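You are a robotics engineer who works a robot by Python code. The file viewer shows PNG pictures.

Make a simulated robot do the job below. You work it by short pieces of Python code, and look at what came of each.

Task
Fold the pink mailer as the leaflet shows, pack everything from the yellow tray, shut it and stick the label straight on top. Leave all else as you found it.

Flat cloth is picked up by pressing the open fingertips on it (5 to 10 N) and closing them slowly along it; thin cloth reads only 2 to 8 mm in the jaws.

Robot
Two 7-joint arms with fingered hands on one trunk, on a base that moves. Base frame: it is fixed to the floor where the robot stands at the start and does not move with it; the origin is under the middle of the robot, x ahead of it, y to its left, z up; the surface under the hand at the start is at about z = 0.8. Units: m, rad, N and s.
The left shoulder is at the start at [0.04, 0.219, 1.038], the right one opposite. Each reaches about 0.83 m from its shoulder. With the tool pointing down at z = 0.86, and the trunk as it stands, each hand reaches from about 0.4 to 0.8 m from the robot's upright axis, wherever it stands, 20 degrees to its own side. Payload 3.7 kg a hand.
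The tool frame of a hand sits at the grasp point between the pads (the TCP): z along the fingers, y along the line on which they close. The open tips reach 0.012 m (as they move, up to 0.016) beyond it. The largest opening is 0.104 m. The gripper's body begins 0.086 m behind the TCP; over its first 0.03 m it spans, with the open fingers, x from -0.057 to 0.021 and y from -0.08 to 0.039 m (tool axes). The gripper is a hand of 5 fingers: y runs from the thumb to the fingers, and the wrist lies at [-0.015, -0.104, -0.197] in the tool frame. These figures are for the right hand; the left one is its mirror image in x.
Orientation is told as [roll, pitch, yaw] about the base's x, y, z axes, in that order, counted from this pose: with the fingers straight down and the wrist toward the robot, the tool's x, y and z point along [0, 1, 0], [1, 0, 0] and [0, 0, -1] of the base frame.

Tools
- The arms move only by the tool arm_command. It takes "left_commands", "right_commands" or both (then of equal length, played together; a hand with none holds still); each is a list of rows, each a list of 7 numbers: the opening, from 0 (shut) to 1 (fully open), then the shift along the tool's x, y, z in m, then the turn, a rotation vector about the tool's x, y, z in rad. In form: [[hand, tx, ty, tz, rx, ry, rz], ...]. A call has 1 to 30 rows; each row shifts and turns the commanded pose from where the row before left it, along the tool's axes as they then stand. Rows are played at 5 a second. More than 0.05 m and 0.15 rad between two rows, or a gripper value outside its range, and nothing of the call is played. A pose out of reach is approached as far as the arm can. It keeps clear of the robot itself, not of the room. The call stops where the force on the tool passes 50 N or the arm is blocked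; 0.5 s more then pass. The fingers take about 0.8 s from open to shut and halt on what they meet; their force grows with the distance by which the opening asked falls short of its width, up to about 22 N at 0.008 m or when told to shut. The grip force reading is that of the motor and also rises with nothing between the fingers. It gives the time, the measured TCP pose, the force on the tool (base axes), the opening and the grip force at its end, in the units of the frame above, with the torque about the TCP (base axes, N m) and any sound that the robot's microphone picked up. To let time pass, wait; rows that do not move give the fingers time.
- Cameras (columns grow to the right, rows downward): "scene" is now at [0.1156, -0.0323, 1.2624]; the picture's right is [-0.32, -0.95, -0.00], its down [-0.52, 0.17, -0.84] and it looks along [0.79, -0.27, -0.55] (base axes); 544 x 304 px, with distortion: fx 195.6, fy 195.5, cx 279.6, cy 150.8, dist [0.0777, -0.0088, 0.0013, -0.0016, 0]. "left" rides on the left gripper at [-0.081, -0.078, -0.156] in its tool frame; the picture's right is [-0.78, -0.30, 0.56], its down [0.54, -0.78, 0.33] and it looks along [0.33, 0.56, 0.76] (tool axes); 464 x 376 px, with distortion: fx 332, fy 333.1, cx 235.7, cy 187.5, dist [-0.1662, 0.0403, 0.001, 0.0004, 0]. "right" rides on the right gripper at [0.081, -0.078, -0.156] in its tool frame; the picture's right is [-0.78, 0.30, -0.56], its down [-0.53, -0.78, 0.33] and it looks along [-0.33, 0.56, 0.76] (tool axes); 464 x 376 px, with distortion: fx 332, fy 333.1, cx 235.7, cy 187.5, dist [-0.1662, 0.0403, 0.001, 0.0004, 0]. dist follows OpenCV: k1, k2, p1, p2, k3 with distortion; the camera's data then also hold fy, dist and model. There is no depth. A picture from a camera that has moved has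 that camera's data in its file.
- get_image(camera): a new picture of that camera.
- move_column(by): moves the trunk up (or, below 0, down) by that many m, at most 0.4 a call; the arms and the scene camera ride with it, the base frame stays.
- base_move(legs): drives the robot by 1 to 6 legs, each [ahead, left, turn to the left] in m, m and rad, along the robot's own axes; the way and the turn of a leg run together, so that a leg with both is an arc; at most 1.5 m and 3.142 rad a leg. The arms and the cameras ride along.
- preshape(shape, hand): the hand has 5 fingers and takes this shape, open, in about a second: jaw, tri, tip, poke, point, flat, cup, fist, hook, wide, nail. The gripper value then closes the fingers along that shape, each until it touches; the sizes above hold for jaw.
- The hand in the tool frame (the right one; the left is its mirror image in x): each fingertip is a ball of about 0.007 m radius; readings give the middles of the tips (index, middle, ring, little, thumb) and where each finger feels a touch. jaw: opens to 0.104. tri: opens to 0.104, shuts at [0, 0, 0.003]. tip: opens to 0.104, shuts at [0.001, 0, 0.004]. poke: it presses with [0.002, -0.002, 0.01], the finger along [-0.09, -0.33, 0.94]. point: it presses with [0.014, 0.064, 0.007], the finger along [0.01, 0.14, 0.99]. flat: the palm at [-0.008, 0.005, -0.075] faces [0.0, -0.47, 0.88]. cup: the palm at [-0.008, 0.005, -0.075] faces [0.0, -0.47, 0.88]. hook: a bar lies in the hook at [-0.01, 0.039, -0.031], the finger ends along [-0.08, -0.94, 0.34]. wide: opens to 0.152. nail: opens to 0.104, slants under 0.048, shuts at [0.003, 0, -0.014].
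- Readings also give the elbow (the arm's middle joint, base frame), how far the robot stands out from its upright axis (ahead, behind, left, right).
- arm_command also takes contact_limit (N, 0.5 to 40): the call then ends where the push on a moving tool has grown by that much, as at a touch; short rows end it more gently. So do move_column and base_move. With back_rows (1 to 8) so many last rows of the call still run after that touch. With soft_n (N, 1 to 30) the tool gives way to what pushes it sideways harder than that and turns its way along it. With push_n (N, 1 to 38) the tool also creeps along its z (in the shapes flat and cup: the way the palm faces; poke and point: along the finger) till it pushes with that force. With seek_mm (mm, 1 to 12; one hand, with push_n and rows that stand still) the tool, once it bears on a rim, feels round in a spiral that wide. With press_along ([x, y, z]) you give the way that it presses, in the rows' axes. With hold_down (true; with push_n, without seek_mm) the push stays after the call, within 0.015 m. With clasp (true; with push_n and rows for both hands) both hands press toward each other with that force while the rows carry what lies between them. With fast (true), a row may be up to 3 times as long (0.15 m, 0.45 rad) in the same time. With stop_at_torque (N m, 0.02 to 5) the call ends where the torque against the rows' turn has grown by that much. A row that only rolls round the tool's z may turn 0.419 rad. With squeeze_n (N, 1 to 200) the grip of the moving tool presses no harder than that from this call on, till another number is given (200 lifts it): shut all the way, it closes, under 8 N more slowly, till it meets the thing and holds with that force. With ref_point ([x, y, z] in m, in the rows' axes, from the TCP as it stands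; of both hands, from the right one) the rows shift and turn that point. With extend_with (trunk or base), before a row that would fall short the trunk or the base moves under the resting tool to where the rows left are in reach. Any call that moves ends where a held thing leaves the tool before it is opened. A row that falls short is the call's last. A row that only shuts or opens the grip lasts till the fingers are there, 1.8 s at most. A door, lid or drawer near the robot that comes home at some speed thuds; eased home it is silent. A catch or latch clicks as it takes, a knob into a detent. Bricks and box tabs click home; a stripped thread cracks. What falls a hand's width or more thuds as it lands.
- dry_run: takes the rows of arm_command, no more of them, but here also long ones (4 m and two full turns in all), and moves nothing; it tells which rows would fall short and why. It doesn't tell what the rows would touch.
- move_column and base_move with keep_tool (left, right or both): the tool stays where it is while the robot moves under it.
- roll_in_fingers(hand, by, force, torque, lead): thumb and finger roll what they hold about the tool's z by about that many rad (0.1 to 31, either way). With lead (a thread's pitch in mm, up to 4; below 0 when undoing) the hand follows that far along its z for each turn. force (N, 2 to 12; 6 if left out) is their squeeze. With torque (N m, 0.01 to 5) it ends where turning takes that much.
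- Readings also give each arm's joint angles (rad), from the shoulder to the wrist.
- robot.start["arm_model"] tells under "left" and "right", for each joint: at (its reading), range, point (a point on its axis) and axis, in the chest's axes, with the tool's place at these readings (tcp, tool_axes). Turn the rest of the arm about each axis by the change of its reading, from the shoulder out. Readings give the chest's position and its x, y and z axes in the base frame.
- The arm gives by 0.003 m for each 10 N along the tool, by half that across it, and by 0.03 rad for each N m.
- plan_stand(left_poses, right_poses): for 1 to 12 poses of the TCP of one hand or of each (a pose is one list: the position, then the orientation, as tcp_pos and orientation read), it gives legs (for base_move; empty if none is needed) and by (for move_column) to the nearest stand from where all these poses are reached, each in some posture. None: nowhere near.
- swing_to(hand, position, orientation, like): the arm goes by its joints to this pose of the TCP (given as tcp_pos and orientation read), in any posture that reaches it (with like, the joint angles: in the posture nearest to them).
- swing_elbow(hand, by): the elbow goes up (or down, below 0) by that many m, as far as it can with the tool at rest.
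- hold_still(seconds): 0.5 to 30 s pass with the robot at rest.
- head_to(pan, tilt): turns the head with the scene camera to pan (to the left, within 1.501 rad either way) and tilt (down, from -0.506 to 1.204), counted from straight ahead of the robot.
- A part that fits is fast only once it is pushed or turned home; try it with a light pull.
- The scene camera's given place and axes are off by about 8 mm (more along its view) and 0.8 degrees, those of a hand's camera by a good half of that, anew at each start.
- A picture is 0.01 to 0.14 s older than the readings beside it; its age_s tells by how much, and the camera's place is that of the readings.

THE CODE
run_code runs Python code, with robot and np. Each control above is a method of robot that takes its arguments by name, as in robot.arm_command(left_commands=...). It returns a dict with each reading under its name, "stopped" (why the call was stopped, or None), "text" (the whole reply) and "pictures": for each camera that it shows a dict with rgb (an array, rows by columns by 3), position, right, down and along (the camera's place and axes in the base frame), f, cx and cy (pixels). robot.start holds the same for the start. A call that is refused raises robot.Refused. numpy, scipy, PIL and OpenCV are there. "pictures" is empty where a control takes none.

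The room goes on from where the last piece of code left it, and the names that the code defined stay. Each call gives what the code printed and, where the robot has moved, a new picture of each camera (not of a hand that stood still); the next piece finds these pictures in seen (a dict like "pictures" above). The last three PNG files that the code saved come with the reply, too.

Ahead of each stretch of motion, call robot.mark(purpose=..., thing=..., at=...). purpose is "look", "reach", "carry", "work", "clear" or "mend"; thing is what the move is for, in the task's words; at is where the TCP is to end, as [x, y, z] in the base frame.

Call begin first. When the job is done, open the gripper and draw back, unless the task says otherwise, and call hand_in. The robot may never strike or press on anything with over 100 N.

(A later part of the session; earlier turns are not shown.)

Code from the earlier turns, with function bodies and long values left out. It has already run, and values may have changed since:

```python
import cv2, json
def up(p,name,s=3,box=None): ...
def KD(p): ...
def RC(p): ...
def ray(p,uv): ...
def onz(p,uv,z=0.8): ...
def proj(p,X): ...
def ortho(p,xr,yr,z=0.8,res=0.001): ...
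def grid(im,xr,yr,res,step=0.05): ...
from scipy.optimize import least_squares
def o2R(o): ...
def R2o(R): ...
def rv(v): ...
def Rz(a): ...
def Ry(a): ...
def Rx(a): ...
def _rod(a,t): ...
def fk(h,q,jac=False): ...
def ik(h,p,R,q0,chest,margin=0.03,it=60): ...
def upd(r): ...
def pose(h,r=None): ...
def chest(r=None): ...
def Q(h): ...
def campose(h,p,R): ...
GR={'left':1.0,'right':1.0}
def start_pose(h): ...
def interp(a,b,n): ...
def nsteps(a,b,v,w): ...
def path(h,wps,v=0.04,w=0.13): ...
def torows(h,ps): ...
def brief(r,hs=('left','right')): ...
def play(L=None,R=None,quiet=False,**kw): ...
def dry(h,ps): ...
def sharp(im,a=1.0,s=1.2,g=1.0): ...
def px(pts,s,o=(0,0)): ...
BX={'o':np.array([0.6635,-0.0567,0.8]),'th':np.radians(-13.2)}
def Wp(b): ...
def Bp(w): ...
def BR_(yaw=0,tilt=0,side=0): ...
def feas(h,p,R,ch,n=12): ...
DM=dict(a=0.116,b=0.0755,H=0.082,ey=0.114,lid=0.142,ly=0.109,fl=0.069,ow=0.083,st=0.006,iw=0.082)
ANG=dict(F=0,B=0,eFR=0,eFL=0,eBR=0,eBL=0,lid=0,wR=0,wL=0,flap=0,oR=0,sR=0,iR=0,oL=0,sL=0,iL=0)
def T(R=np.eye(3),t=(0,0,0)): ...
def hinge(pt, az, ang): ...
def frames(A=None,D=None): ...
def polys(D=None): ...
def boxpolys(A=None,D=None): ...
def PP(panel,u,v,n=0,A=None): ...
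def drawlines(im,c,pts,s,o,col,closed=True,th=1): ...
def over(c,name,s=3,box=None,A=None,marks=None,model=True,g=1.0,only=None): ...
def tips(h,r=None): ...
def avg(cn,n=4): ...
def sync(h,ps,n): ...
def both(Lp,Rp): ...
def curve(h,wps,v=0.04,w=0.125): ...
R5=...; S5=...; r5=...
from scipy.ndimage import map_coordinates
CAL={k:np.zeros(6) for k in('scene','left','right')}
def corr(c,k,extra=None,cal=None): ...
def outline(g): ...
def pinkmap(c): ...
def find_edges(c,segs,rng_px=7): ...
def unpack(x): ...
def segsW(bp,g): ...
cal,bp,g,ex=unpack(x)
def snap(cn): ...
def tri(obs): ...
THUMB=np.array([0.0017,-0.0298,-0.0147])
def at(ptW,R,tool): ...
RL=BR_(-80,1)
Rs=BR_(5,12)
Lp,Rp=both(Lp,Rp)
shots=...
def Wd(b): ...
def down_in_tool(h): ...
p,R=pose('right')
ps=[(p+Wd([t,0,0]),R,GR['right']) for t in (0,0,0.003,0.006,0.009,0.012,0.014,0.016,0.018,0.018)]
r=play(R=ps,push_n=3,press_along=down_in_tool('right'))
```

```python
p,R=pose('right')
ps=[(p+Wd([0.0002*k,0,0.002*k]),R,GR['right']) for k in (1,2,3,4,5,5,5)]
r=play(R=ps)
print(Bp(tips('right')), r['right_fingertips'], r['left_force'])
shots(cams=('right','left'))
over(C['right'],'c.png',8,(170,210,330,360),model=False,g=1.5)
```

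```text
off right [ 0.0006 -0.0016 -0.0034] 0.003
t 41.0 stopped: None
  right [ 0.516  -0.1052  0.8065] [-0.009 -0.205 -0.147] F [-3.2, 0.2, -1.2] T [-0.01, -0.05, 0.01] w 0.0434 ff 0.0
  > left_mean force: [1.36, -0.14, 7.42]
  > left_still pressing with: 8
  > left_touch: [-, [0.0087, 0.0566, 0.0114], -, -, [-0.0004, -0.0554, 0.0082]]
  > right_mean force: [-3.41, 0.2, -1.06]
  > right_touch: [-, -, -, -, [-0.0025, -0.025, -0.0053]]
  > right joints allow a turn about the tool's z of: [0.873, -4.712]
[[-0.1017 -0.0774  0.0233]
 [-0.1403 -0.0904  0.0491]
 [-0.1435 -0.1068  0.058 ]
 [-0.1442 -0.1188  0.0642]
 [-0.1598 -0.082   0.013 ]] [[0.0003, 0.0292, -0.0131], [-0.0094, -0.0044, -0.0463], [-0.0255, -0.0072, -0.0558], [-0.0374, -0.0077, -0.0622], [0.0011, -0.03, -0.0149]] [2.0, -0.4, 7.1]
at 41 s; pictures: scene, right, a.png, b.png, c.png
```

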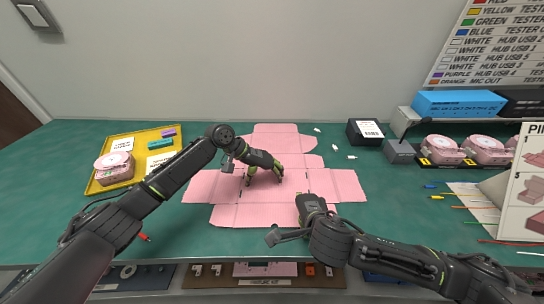

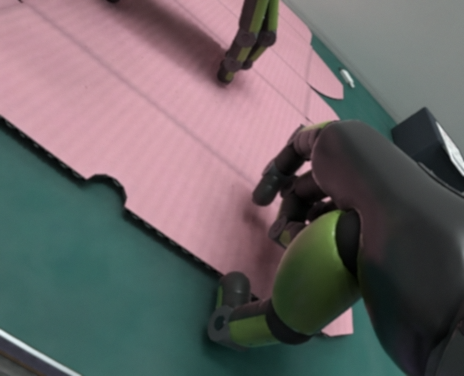

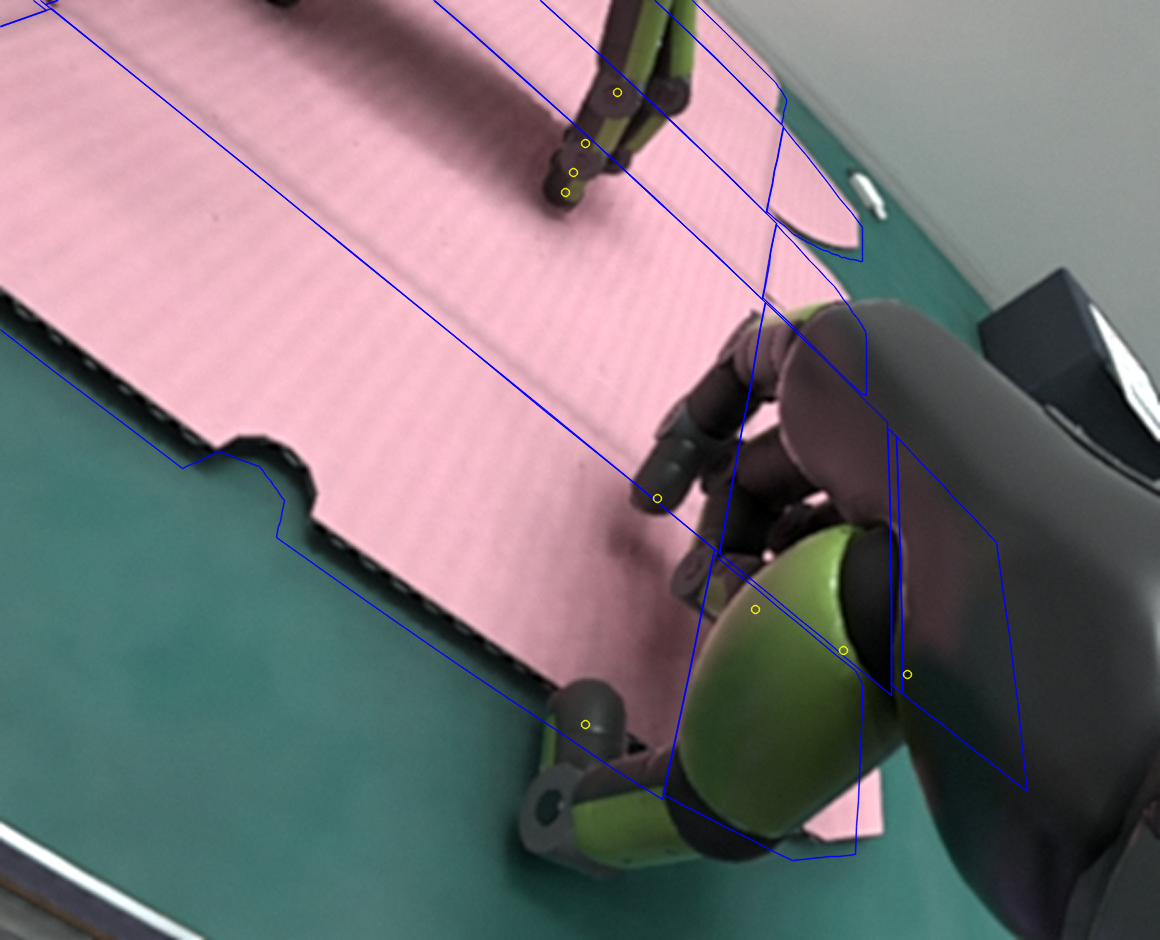

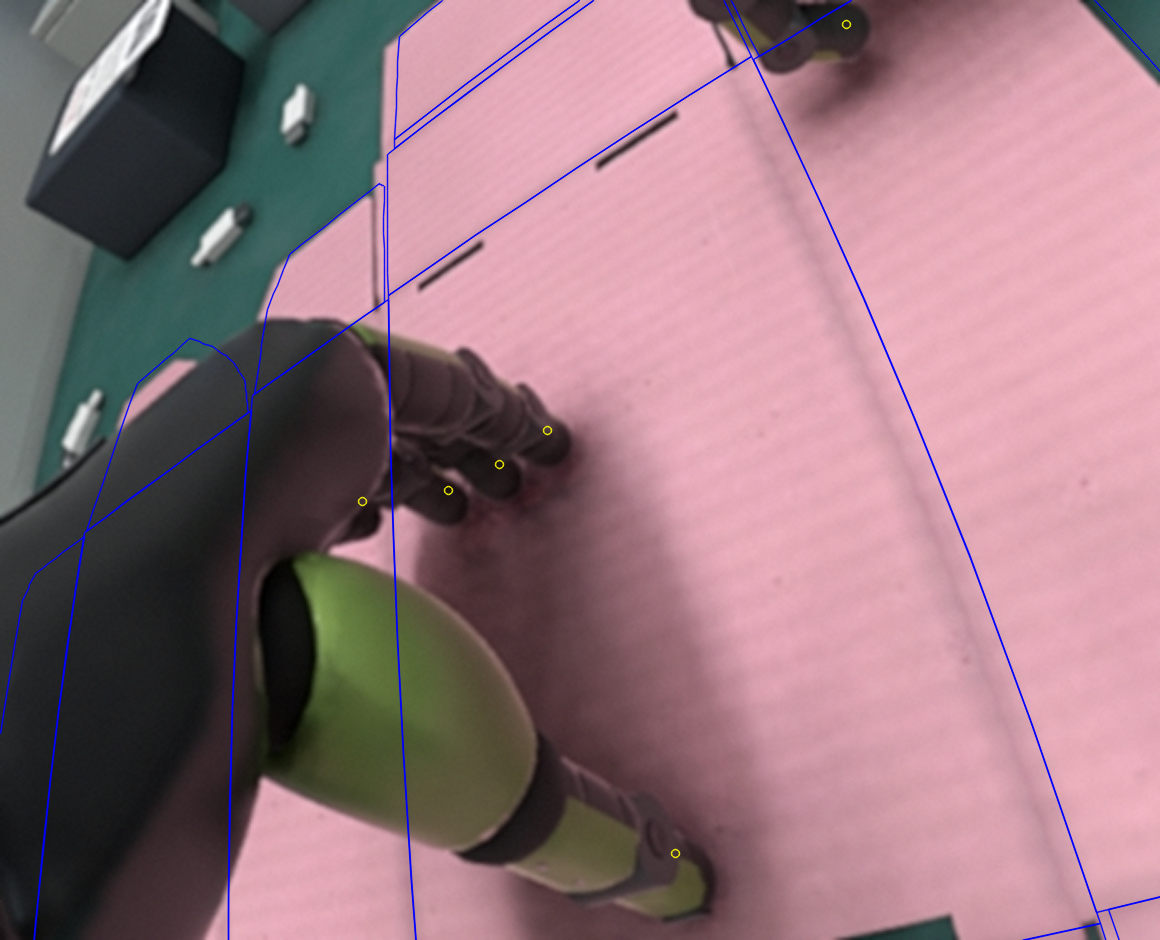

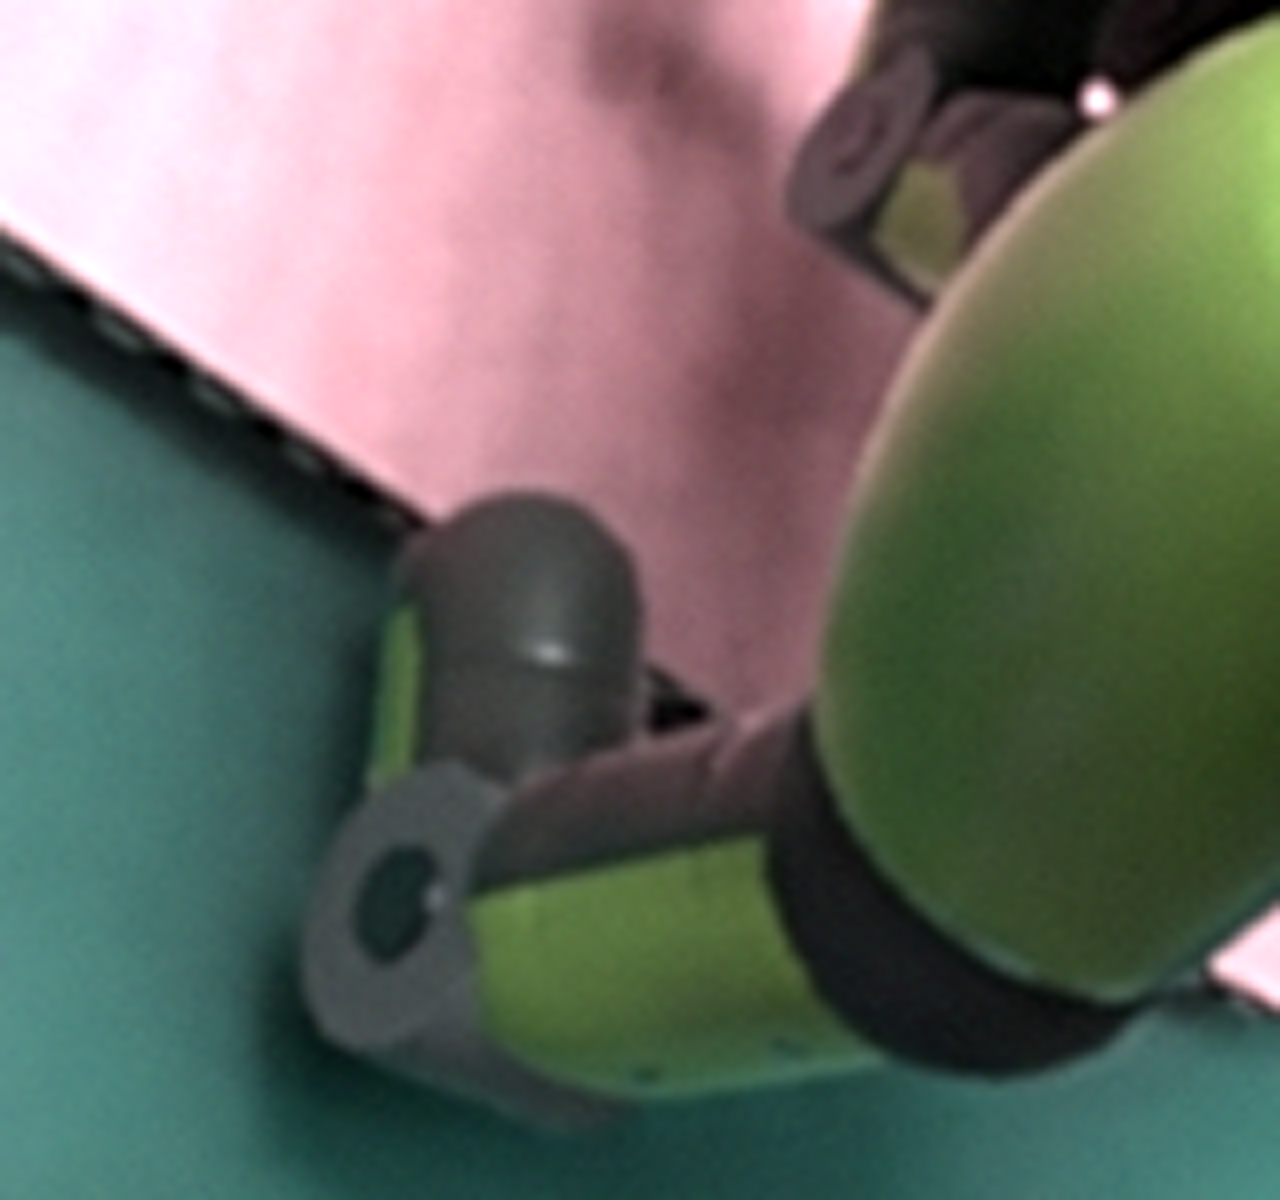

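```python
NAIL=np.array([-0.0025,-0.025,-0.0053])
p,R=pose('right'); c=Bp(p+R@NAIL); print(c)
Hx=-0.074; r0=np.hypot(c[0]-Hx,c[2]-0.001); a0=np.arctan2(c[2]-0.001,Hx-c[0]); print(r0,np.degrees(a0))
ps=[]
for t in np.linspace(0,1,9)[1:]:
    a=a0+(np.radians(45)-a0)*t; rr=r0-0.001*t
    Rn=rv(Wd([0,1,0])*np.radians(17*t))@R
    ps.append((at(Wp([Hx-rr*np.cos(a),c[1],0.001+rr*np.sin(a)]),Rn,NAIL),Rn,GR['right']))
robot.mark(purpose='work',thing='front wall of the pink mailer',at=ps[-1][0].tolist())
r=play(R=ps+[ps[-1]]*2)
print(Bp(tips('right')), r['right_fingertips'], r['left_force'])
shots(A=dict(F=45))
```

```text
[-0.1527 -0.085   0.0047]
0.07873690596859677 2.691958313144001
  off right [0.0033 0.0008 0.0031] 0.01
t 43.3 stopped: None
  right [ 0.5412 -0.1098  0.8535] [ 0.023  0.083 -0.153] F [0.6, 0.1, -0.4] T [-0.01, 0.02, 0.01] w 0.0434 ff 0.1
  > left_mean force: [0.61, -0.37, 7.93]
  > left_still pressing with: 8
  > left_touch: [-, [0.0087, 0.0562, 0.011], -, -, [-0.0019, -0.0594, 0.0082]]
  > right_mean force: [-0.05, 0.38, 0.19]
  > right joints allow a turn about the tool's z of: [1.745, -4.014]
[[-0.0718 -0.076   0.0622]
 [-0.1015 -0.0891  0.0979]
 [-0.1021 -0.1056  0.1072]
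 [-0.101  -0.1176  0.1133]
 [-0.1301 -0.0796  0.0692]] [[0.0003, 0.0292, -0.0131], [-0.0094, -0.0044, -0.0463], [-0.0255, -0.0072, -0.0558], [-0.0374, -0.0077, -0.0622], [0.0019, -0.0296, -0.0152]] [0.8, -0.7, 6.7]
at 43 s; pictures: scene, right, left, a.png, b.png, c.png
```

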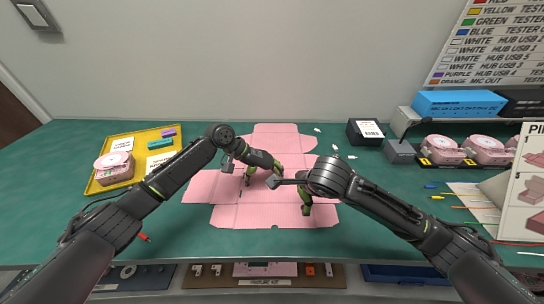

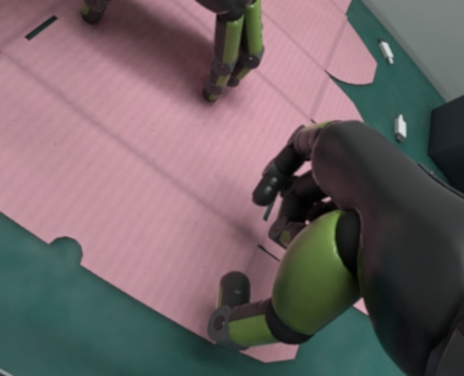

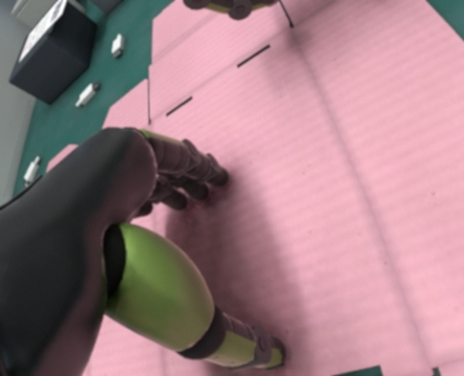

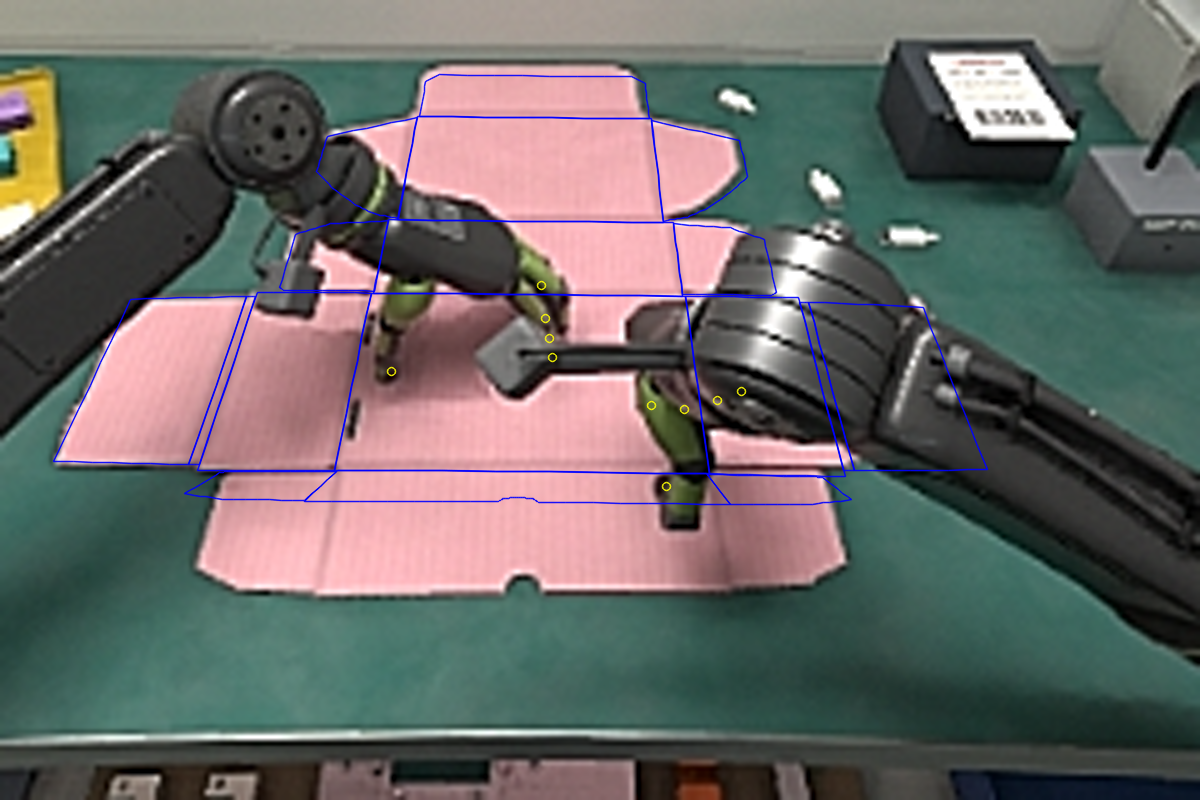

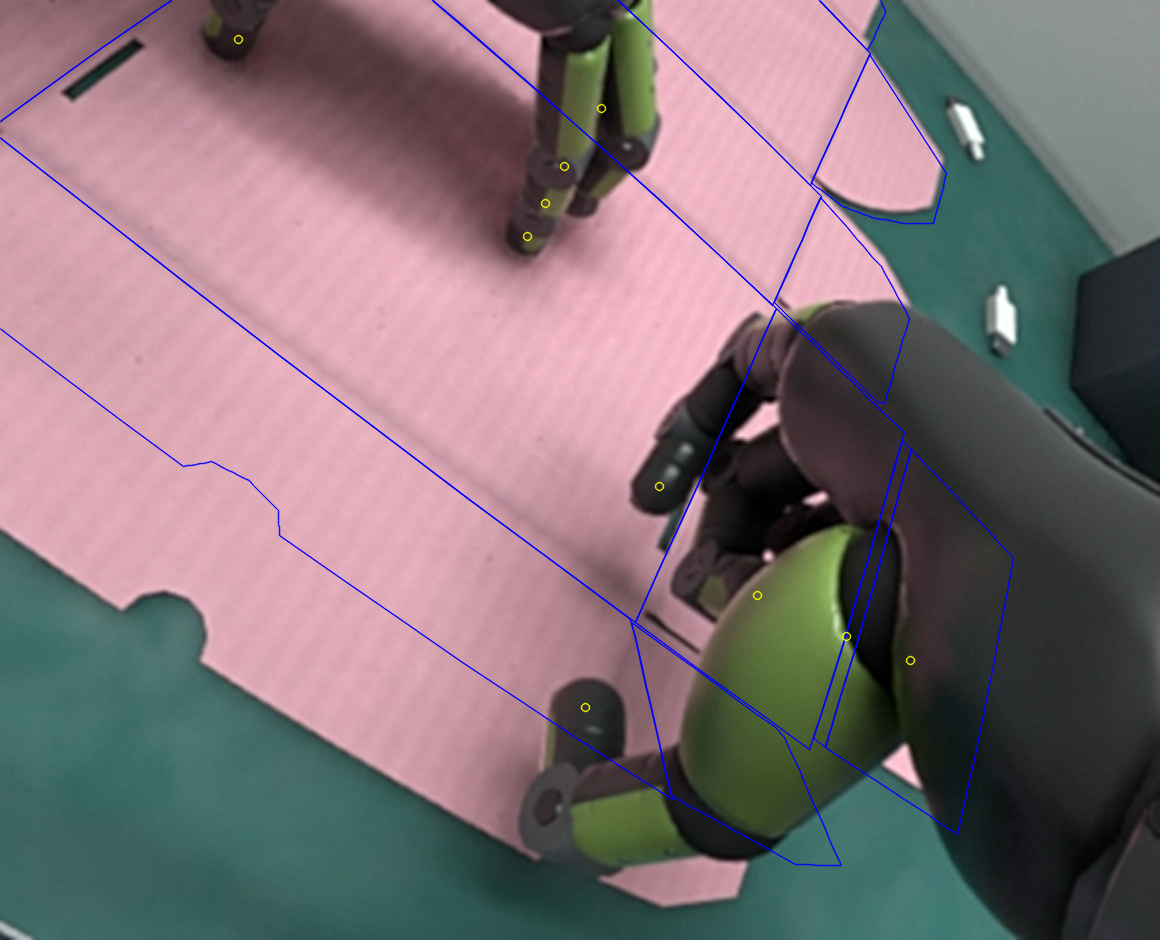

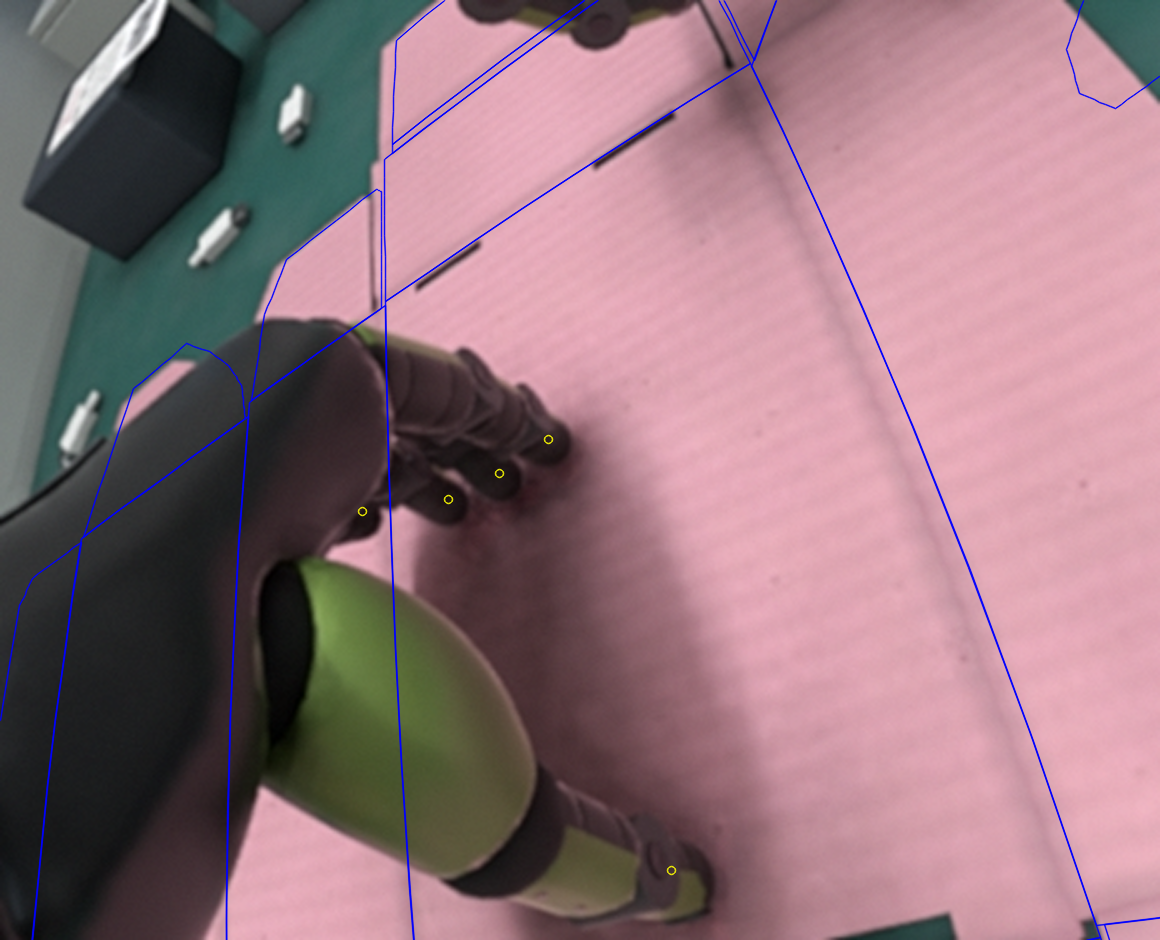

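```python
def polys(D=None):
    D=D or DM; a,b,H=D['a'],D['b'],D['H']; Pl={}
    Pl['base']=[(-b,-a),(b,-a),(b,a),(-b,a)]
    e=D['ey']; Pl['B']=[(0,-e),(H,-e),(H,e),(0,e)]
    Pl['F']=[(0,-e),(H,-e),(H,-0.011),(H-0.008,-0.008),(H-0.011,0),(H-0.008,0.008),(H,0.011),(H,e),(0,e)]
    ear=[(0,0.002),(0.067,0.002),(0.0705,0.005),(0.0705,0.062),(0.045,0.0755),(0,0.0795)]
    wing=[(0,0.002),(0.020,0.007),(0.037,0.019),(0.056,0.037),(0.074,0.060),(0.074,0.109),(0,0.140)]
    for k in('eFR','eBL'): Pl[k]=[(u,-v) for u,v in ear]
    for k in('eFL','eBR'): Pl[k]=ear
    Pl['wL']=[(u,-v) for u,v in wing]; Pl['wR']=wing
    l=D['ly']; Pl['lid']=[(0,-l),(D['lid'],-l),(D['lid'],l),(0,l)]
    f=D['fl']; Pl['flap']=[(0,-0.103),(f-0.012,-0.103),(f,-0.091),(f,0.091),(f-0.012,0.103),(0,0.103)]
    for s in'LR':
        Pl['o'+s]=[(0,-b),(D['ow'],-b),(D['ow'],b),(0,b)]; Pl['s'+s]=[(0,-0.0715),(D['st'],-0.0715),(D['st'],0.0715),(0,0.0715)]
        Pl['i'+s]=[(0,-0.0715),(D['iw'],-0.0685),(D['iw'],0.0685),(0,0.0715)]
    return {k:np.array(v) for k,v in Pl.items()}
PLY=polys()
SAMP=[]
for k,v in PLY.items():
    for a,b in zip(v,np.roll(v,-1,0)):
        L=np.linalg.norm(b-a)
        if L<0.012: continue
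        for t in np.linspace(0.12,0.88,max(2,int(L/0.012))): SAMP.append((k,a+(b-a)*t,(b-a)/L))
def samp_pts(A,dp,idx=None):
    F=frames(A); Rm=Rz(BX['th']+dp[2]); o=BX['o']+np.array([dp[0],dp[1],0]); S=SAMP if idx is None else [SAMP[i] for i in idx]
    X=np.array([F[k][:3,:2]@p+F[k][:3,3] for k,p,d in S]); Dd=np.array([F[k][:3,:2]@d for k,p,d in S])
    return o+X@Rm.T,Dd@Rm.T
def sil_obs(c,A,dp,rp):
    im=c['rgb'].astype(float); pk=(im[...,0]-im[...,1])/(im[...,0]+im[...,1]+20); Rr=im[...,0]
    X,Dd=samp_pts(A,dp); uv=proj(c,X); uv2=proj(c,X+Dd*0.002); obs=[]
    F=frames(A); Rm=Rz(BX['th']+dp[2]); o=BX['o']+np.array([dp[0],dp[1],0]); m=np.zeros(pk.shape,np.uint8)
    for k,v in PLY.items():
        v=np.concatenate([np.linspace(a,b,6) for a,b in zip(v,np.roll(v,-1,0))]); u=proj(c,o+(v@F[k][:3,:2].T+F[k][:3,3])@Rm.T); u=u[u[:,0]>-5000]
        if len(u)>2: cv2.fillPoly(m,[np.round(u*8).astype(np.int32)],1,shift=3)
    m=cv2.morphologyEx(m,cv2.MORPH_CLOSE,np.ones((3,3),np.uint8))
    for i in range(len(X)):
        if min(uv[i].min(),uv2[i].min())<rp+4 or uv[i,0]>pk.shape[1]-rp-5 or uv[i,1]>pk.shape[0]-rp-5: continue
        d=uv2[i]-uv[i]; d/=np.linalg.norm(d)+1e-9; nn=np.array([-d[1],d[0]])
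        i1=m[tuple(np.round(uv[i]+3*nn).astype(int)[::-1])]; i2=m[tuple(np.round(uv[i]-3*nn).astype(int)[::-1])]
        if i1==i2: continue
        if i1: nn=-nn
        ss=np.arange(-rp-2,rp+2.01,0.25); pts=uv[i]+ss[:,None]*nn
        a=map_coordinates(pk,pts.T[::-1],order=1); b=map_coordinates(Rr,pts.T[::-1],order=1)
        if a[:4].mean()<0.075 or b[:4].mean()<70: continue
        if a[-4:].mean()<-0.1 and b[:4].mean()>b[-4:].mean()+40: sgl=b
        elif a[-4:].mean()<0.04 and b[-4:].mean()>95: sgl=a
        else: continue
        mid=(sgl[:4].mean()+sgl[-4:].mean())/2; j=np.argmax(sgl<mid)
        if j==0: continue
        s0=ss[j-1]+0.25*(sgl[j-1]-mid)/(sgl[j-1]-sgl[j]); obs.append((i,uv[i]+s0*nn,nn))
    return obs
def fit(Cs,free=(),A=None,pts=(),rps=(10,6,4,3),posesig=(0.01,0.01,0.05),apply=True,auto=True,asig=20):
    A0={**ANG,**(A or {})}; x=np.zeros(3+len(free)); sg=np.r_[posesig,[asig]*len(free)]
    mk=lambda x:{**A0,**{k:A0[k]+x[3+i] for i,k in enumerate(free)}}
    for rp in (rps if auto else (0,)):
        OB=[sil_obs(c,mk(x),x[:3],rp if c['f']>250 else max(2,int(rp*0.6))) for c in Cs] if auto else []
        def res(x):
            out=[x/sg]; Ax=mk(x)
            for c,ob in zip(Cs,OB):
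                if ob:
                    X,_=samp_pts(Ax,x[:3],[o[0] for o in ob]); out.append(((proj(c,X)-np.array([o[1] for o in ob]))*np.array([o[2] for o in ob])).sum(1)/(1.5 if c['f']>250 else 0.7))
            F=frames(Ax)
            for c,k,uvp,uv in pts:
                X=BX['o']+np.array([x[0],x[1],0])+Rz(BX['th']+x[2])@(F[k][:3,:2]@np.array(uvp)+F[k][:3,3]); out.append((proj(c,X)[0]-np.ravel(uv))/(0.7 if c['f']>250 else 0.3))
            return np.concatenate(out)
        sol=least_squares(res,x,x_scale=sg,loss='soft_l1',max_nfev=25); x=sol.x
    cov=np.sqrt(np.diag(np.linalg.inv(sol.jac.T@sol.jac)))
    print('n',[len(o) for o in OB],'rms %.2f'%np.sqrt(np.mean(sol.fun[len(x):]**2)),'shift(box axes)',Rz(-BX['th'])[:2,:2]@x[:2],'turn %.2f'%np.degrees(x[2]),{k:(round(mk(x)[k],1),round(cov[3+i],1)) for i,k in enumerate(free)})
    if apply: BX['o']=BX['o']+np.array([x[0],x[1],0]); BX['th']+=x[2]; ANG.update(mk(x))
    return mk(x)
_=fit(list(C.values()),['F'])
def redraw(box=(170,110,410,270),**kw):
    mk=list(tips('left'))+list(tips('right'))
    for k,n in zip(C,'abc'):
        if k=='scene': over(C[k],n+'.png',int(1400/(box[2]-box[0])),box,marks=mk,**kw)
        else: over(C[k],n+'.png',2.5,marks=mk,g=1.15 if k=='right' else 1,**kw)
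redraw()
```

```text
n [96, 36, 21] rms 0.88 shift(box axes) [ 0.0031 -0.0007] turn 1.02 {'F': (np.float64(0.8), np.float64(0.5))}
at 43 s; pictures: a.png, b.png, c.png
```

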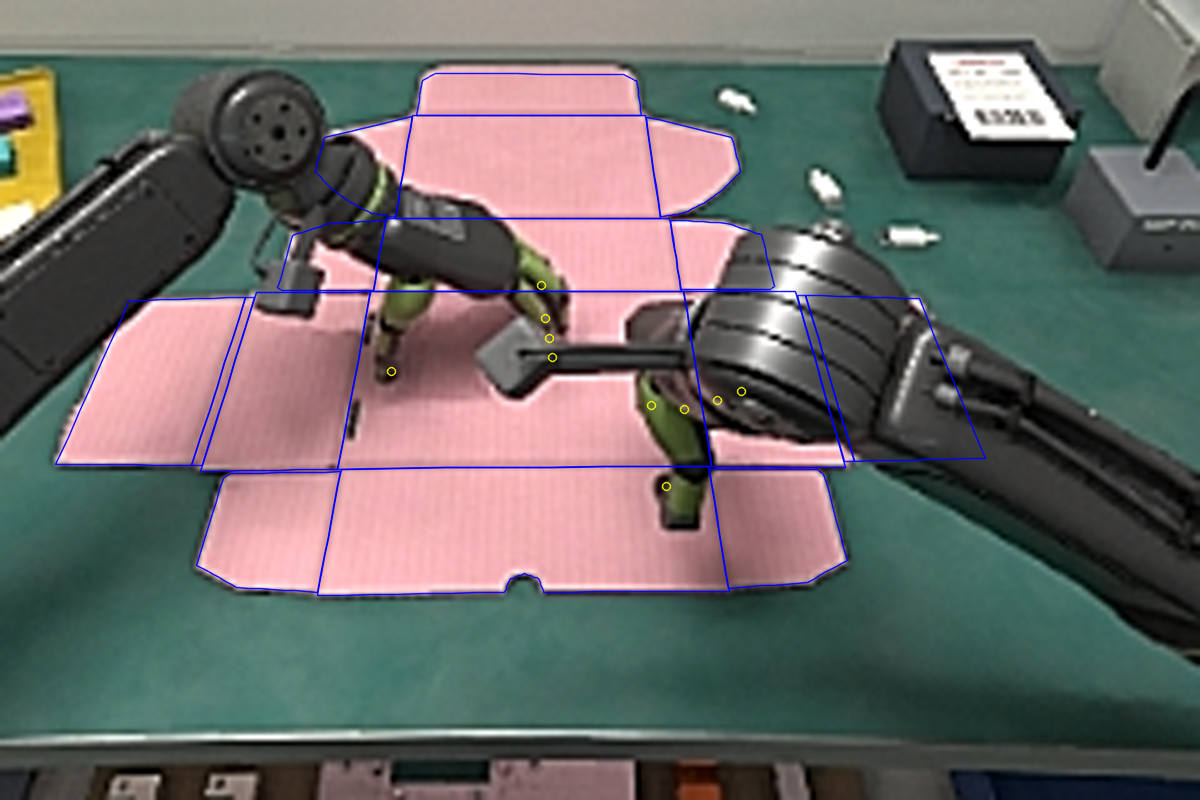

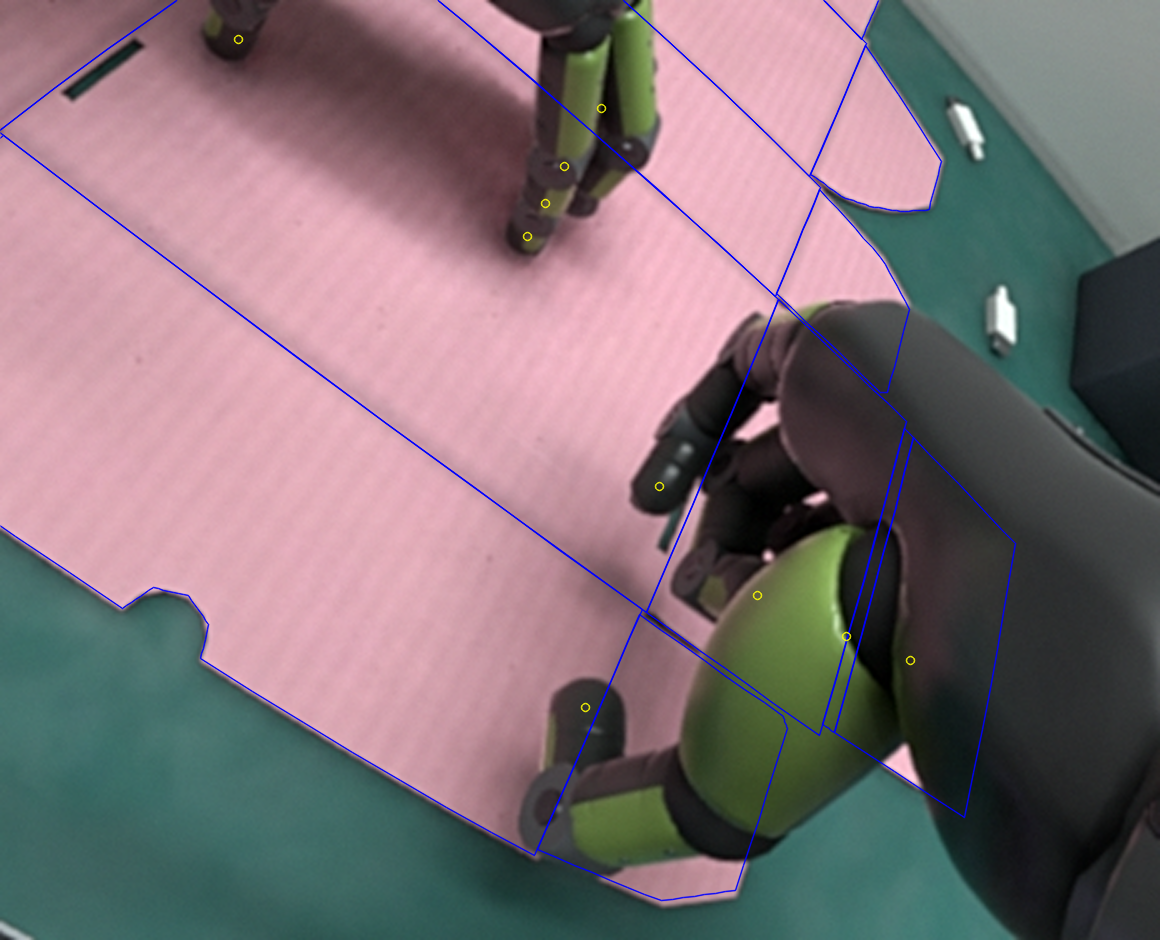

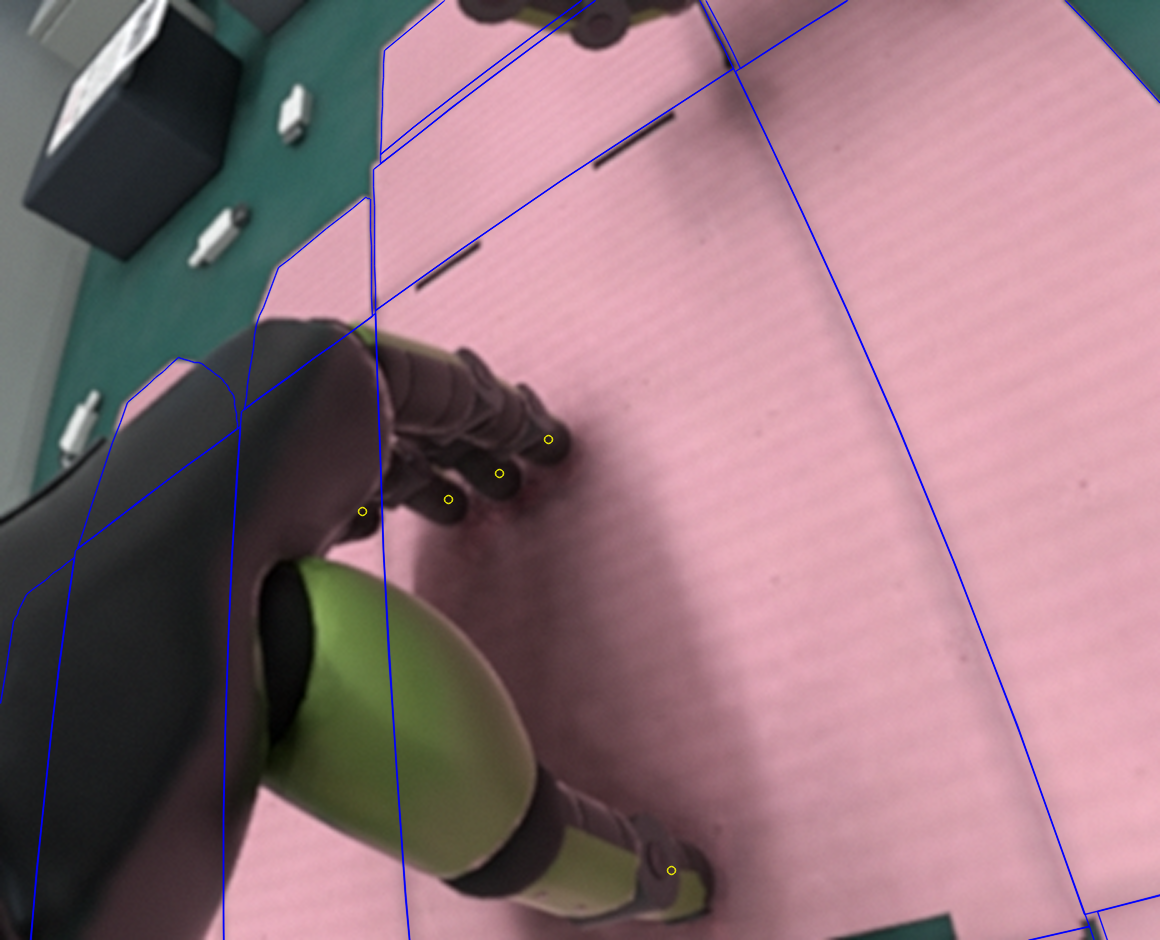

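```python
ANG['F']=0
p,R=pose('left'); robot.mark(purpose='mend',thing='front wall of the pink mailer',at=Wp([-0.13,-0.06,0.0]).tolist())
r=play(L=[(p,R,0.9)]*4,push_n=18,hold_down=True)
Rs=BR_(0,8)
Rp=curve('right',[(at(Wp([-0.166,-0.06,0.025]),Rs,NAIL),Rs),(at(Wp([-0.166,-0.06,0.002]),Rs,NAIL),Rs)],v=0.025)
r=play(R=Rp)
p,R=pose('right'); print(Bp(p+R@NAIL))
ps=[(p+Wd([t,0,0]),R,GR['right']) for t in (0,0,0,0,0,0.003,0.006,0.009,0.011,0.013,0.013)]
r=play(R=ps,push_n=2.5,press_along=down_in_tool('right'))
p,R=pose('right'); print(Bp(p+R@NAIL))
def radial(h,v): return (pose(h)[1].T@Wd(v)).tolist()
ps=[(p+Wd([0,0,z]),R,GR['right']) for z in (0,0,0,0.002,0.004,0.006,0.008,0.010,0.012,0.012,0.012,0.012)]
r=play(R=ps,push_n=7,press_along=radial('right',[1,0,-0.05]))
p,R=pose('right'); print(Bp(p+R@NAIL))
shots(); _=fit(list(C.values()),['F'],A=dict(F=6)); redraw()
```

```text
t 44.6 stopped: None
  left [ 0.6741 -0.023   0.8119] [ 0.007 -0.027 -1.637] F [0.2, 0.9, 18.1] T [0.2, -0.03, -0.02] w 0.0921 ff 0.0
  > left_mean force: [0.19, -0.18, 15.02]
  > left_still pressing with: 18
  > left_touch: [-, [0.0078, 0.0551, 0.0114], -, -, [-0.0016, -0.0604, 0.0076]]
  > right_mean force: [-0.23, 0.11, 0.06]
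  > left joints allow a turn about the tool's z of: [1.222, -2.269]
t 46.4 stopped: None
  right [ 0.511  -0.0841  0.8023] [ 0.002 -0.136 -0.224] F [-0.1, -0.1, -0.5] T [0.01, 0.0, -0.02] w 0.0434 ff 0.0
  > left_still pressing with: 18
  > left_touch: [-, [0.0086, 0.0553, 0.0116], -, -, [-0.0016, -0.057, 0.0084]]
  > right joints allow a turn about the tool's z of: [0.175, -4.712]
[-0.167  -0.0601  0.0022]
  off right [-0.0013  0.0004 -0.004 ] 0.004
t 49.1 stopped: None
  right [ 0.5224 -0.0866  0.7983] [ 0.001 -0.132 -0.224] F [-4.7, -0.3, 5.2] T [0.04, 0.17, 0.0] w 0.0461 ff 0.1
  > left_still pressing with: 18
  > left_touch: [-, [0.0078, 0.0561, 0.0112], -, -, [-0.0007, -0.057, 0.0095]]
  > right_touch: [-, -, -, -, [-0.0012, -0.0306, -0.0067]]
  > right joints allow a turn about the tool's z of: [0.349, -4.538]
[-0.1553 -0.0601 -0.0017]
  off right [-0.0008  0.0004 -0.0037] 0.004
t 51.8 stopped: None
  right [ 0.5216 -0.0862  0.8066] [-0.003 -0.133 -0.222] F [-9.2, 0.1, -2.0] T [-0.05, -0.04, -0.01] w 0.0434 ff 0.1
  > left_mean force: [1.52, 1.72, 17.48]
  > left_still pressing with: 18
  > left_touch: [-, [0.0085, 0.0554, 0.0123], -, -, [-0.0018, -0.06, 0.0092]]
  > right_mean force: [-8.05, -0.17, -1.81]
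  > right_touch: [-, -, -, -, [-0.0032, -0.0245, -0.0059]]
  > right joints allow a turn about the tool's z of: [0.175, -4.538]
[-0.1562 -0.0599  0.0066]
n [110, 26, 20] rms 0.84 shift(box axes) [ 0.0015 -0.0002] turn 0.04 {'F': (np.float64(5.7), np.float64(0.8))}
at 52 s; pictures: scene, right, a.png, b.png, c.png
```

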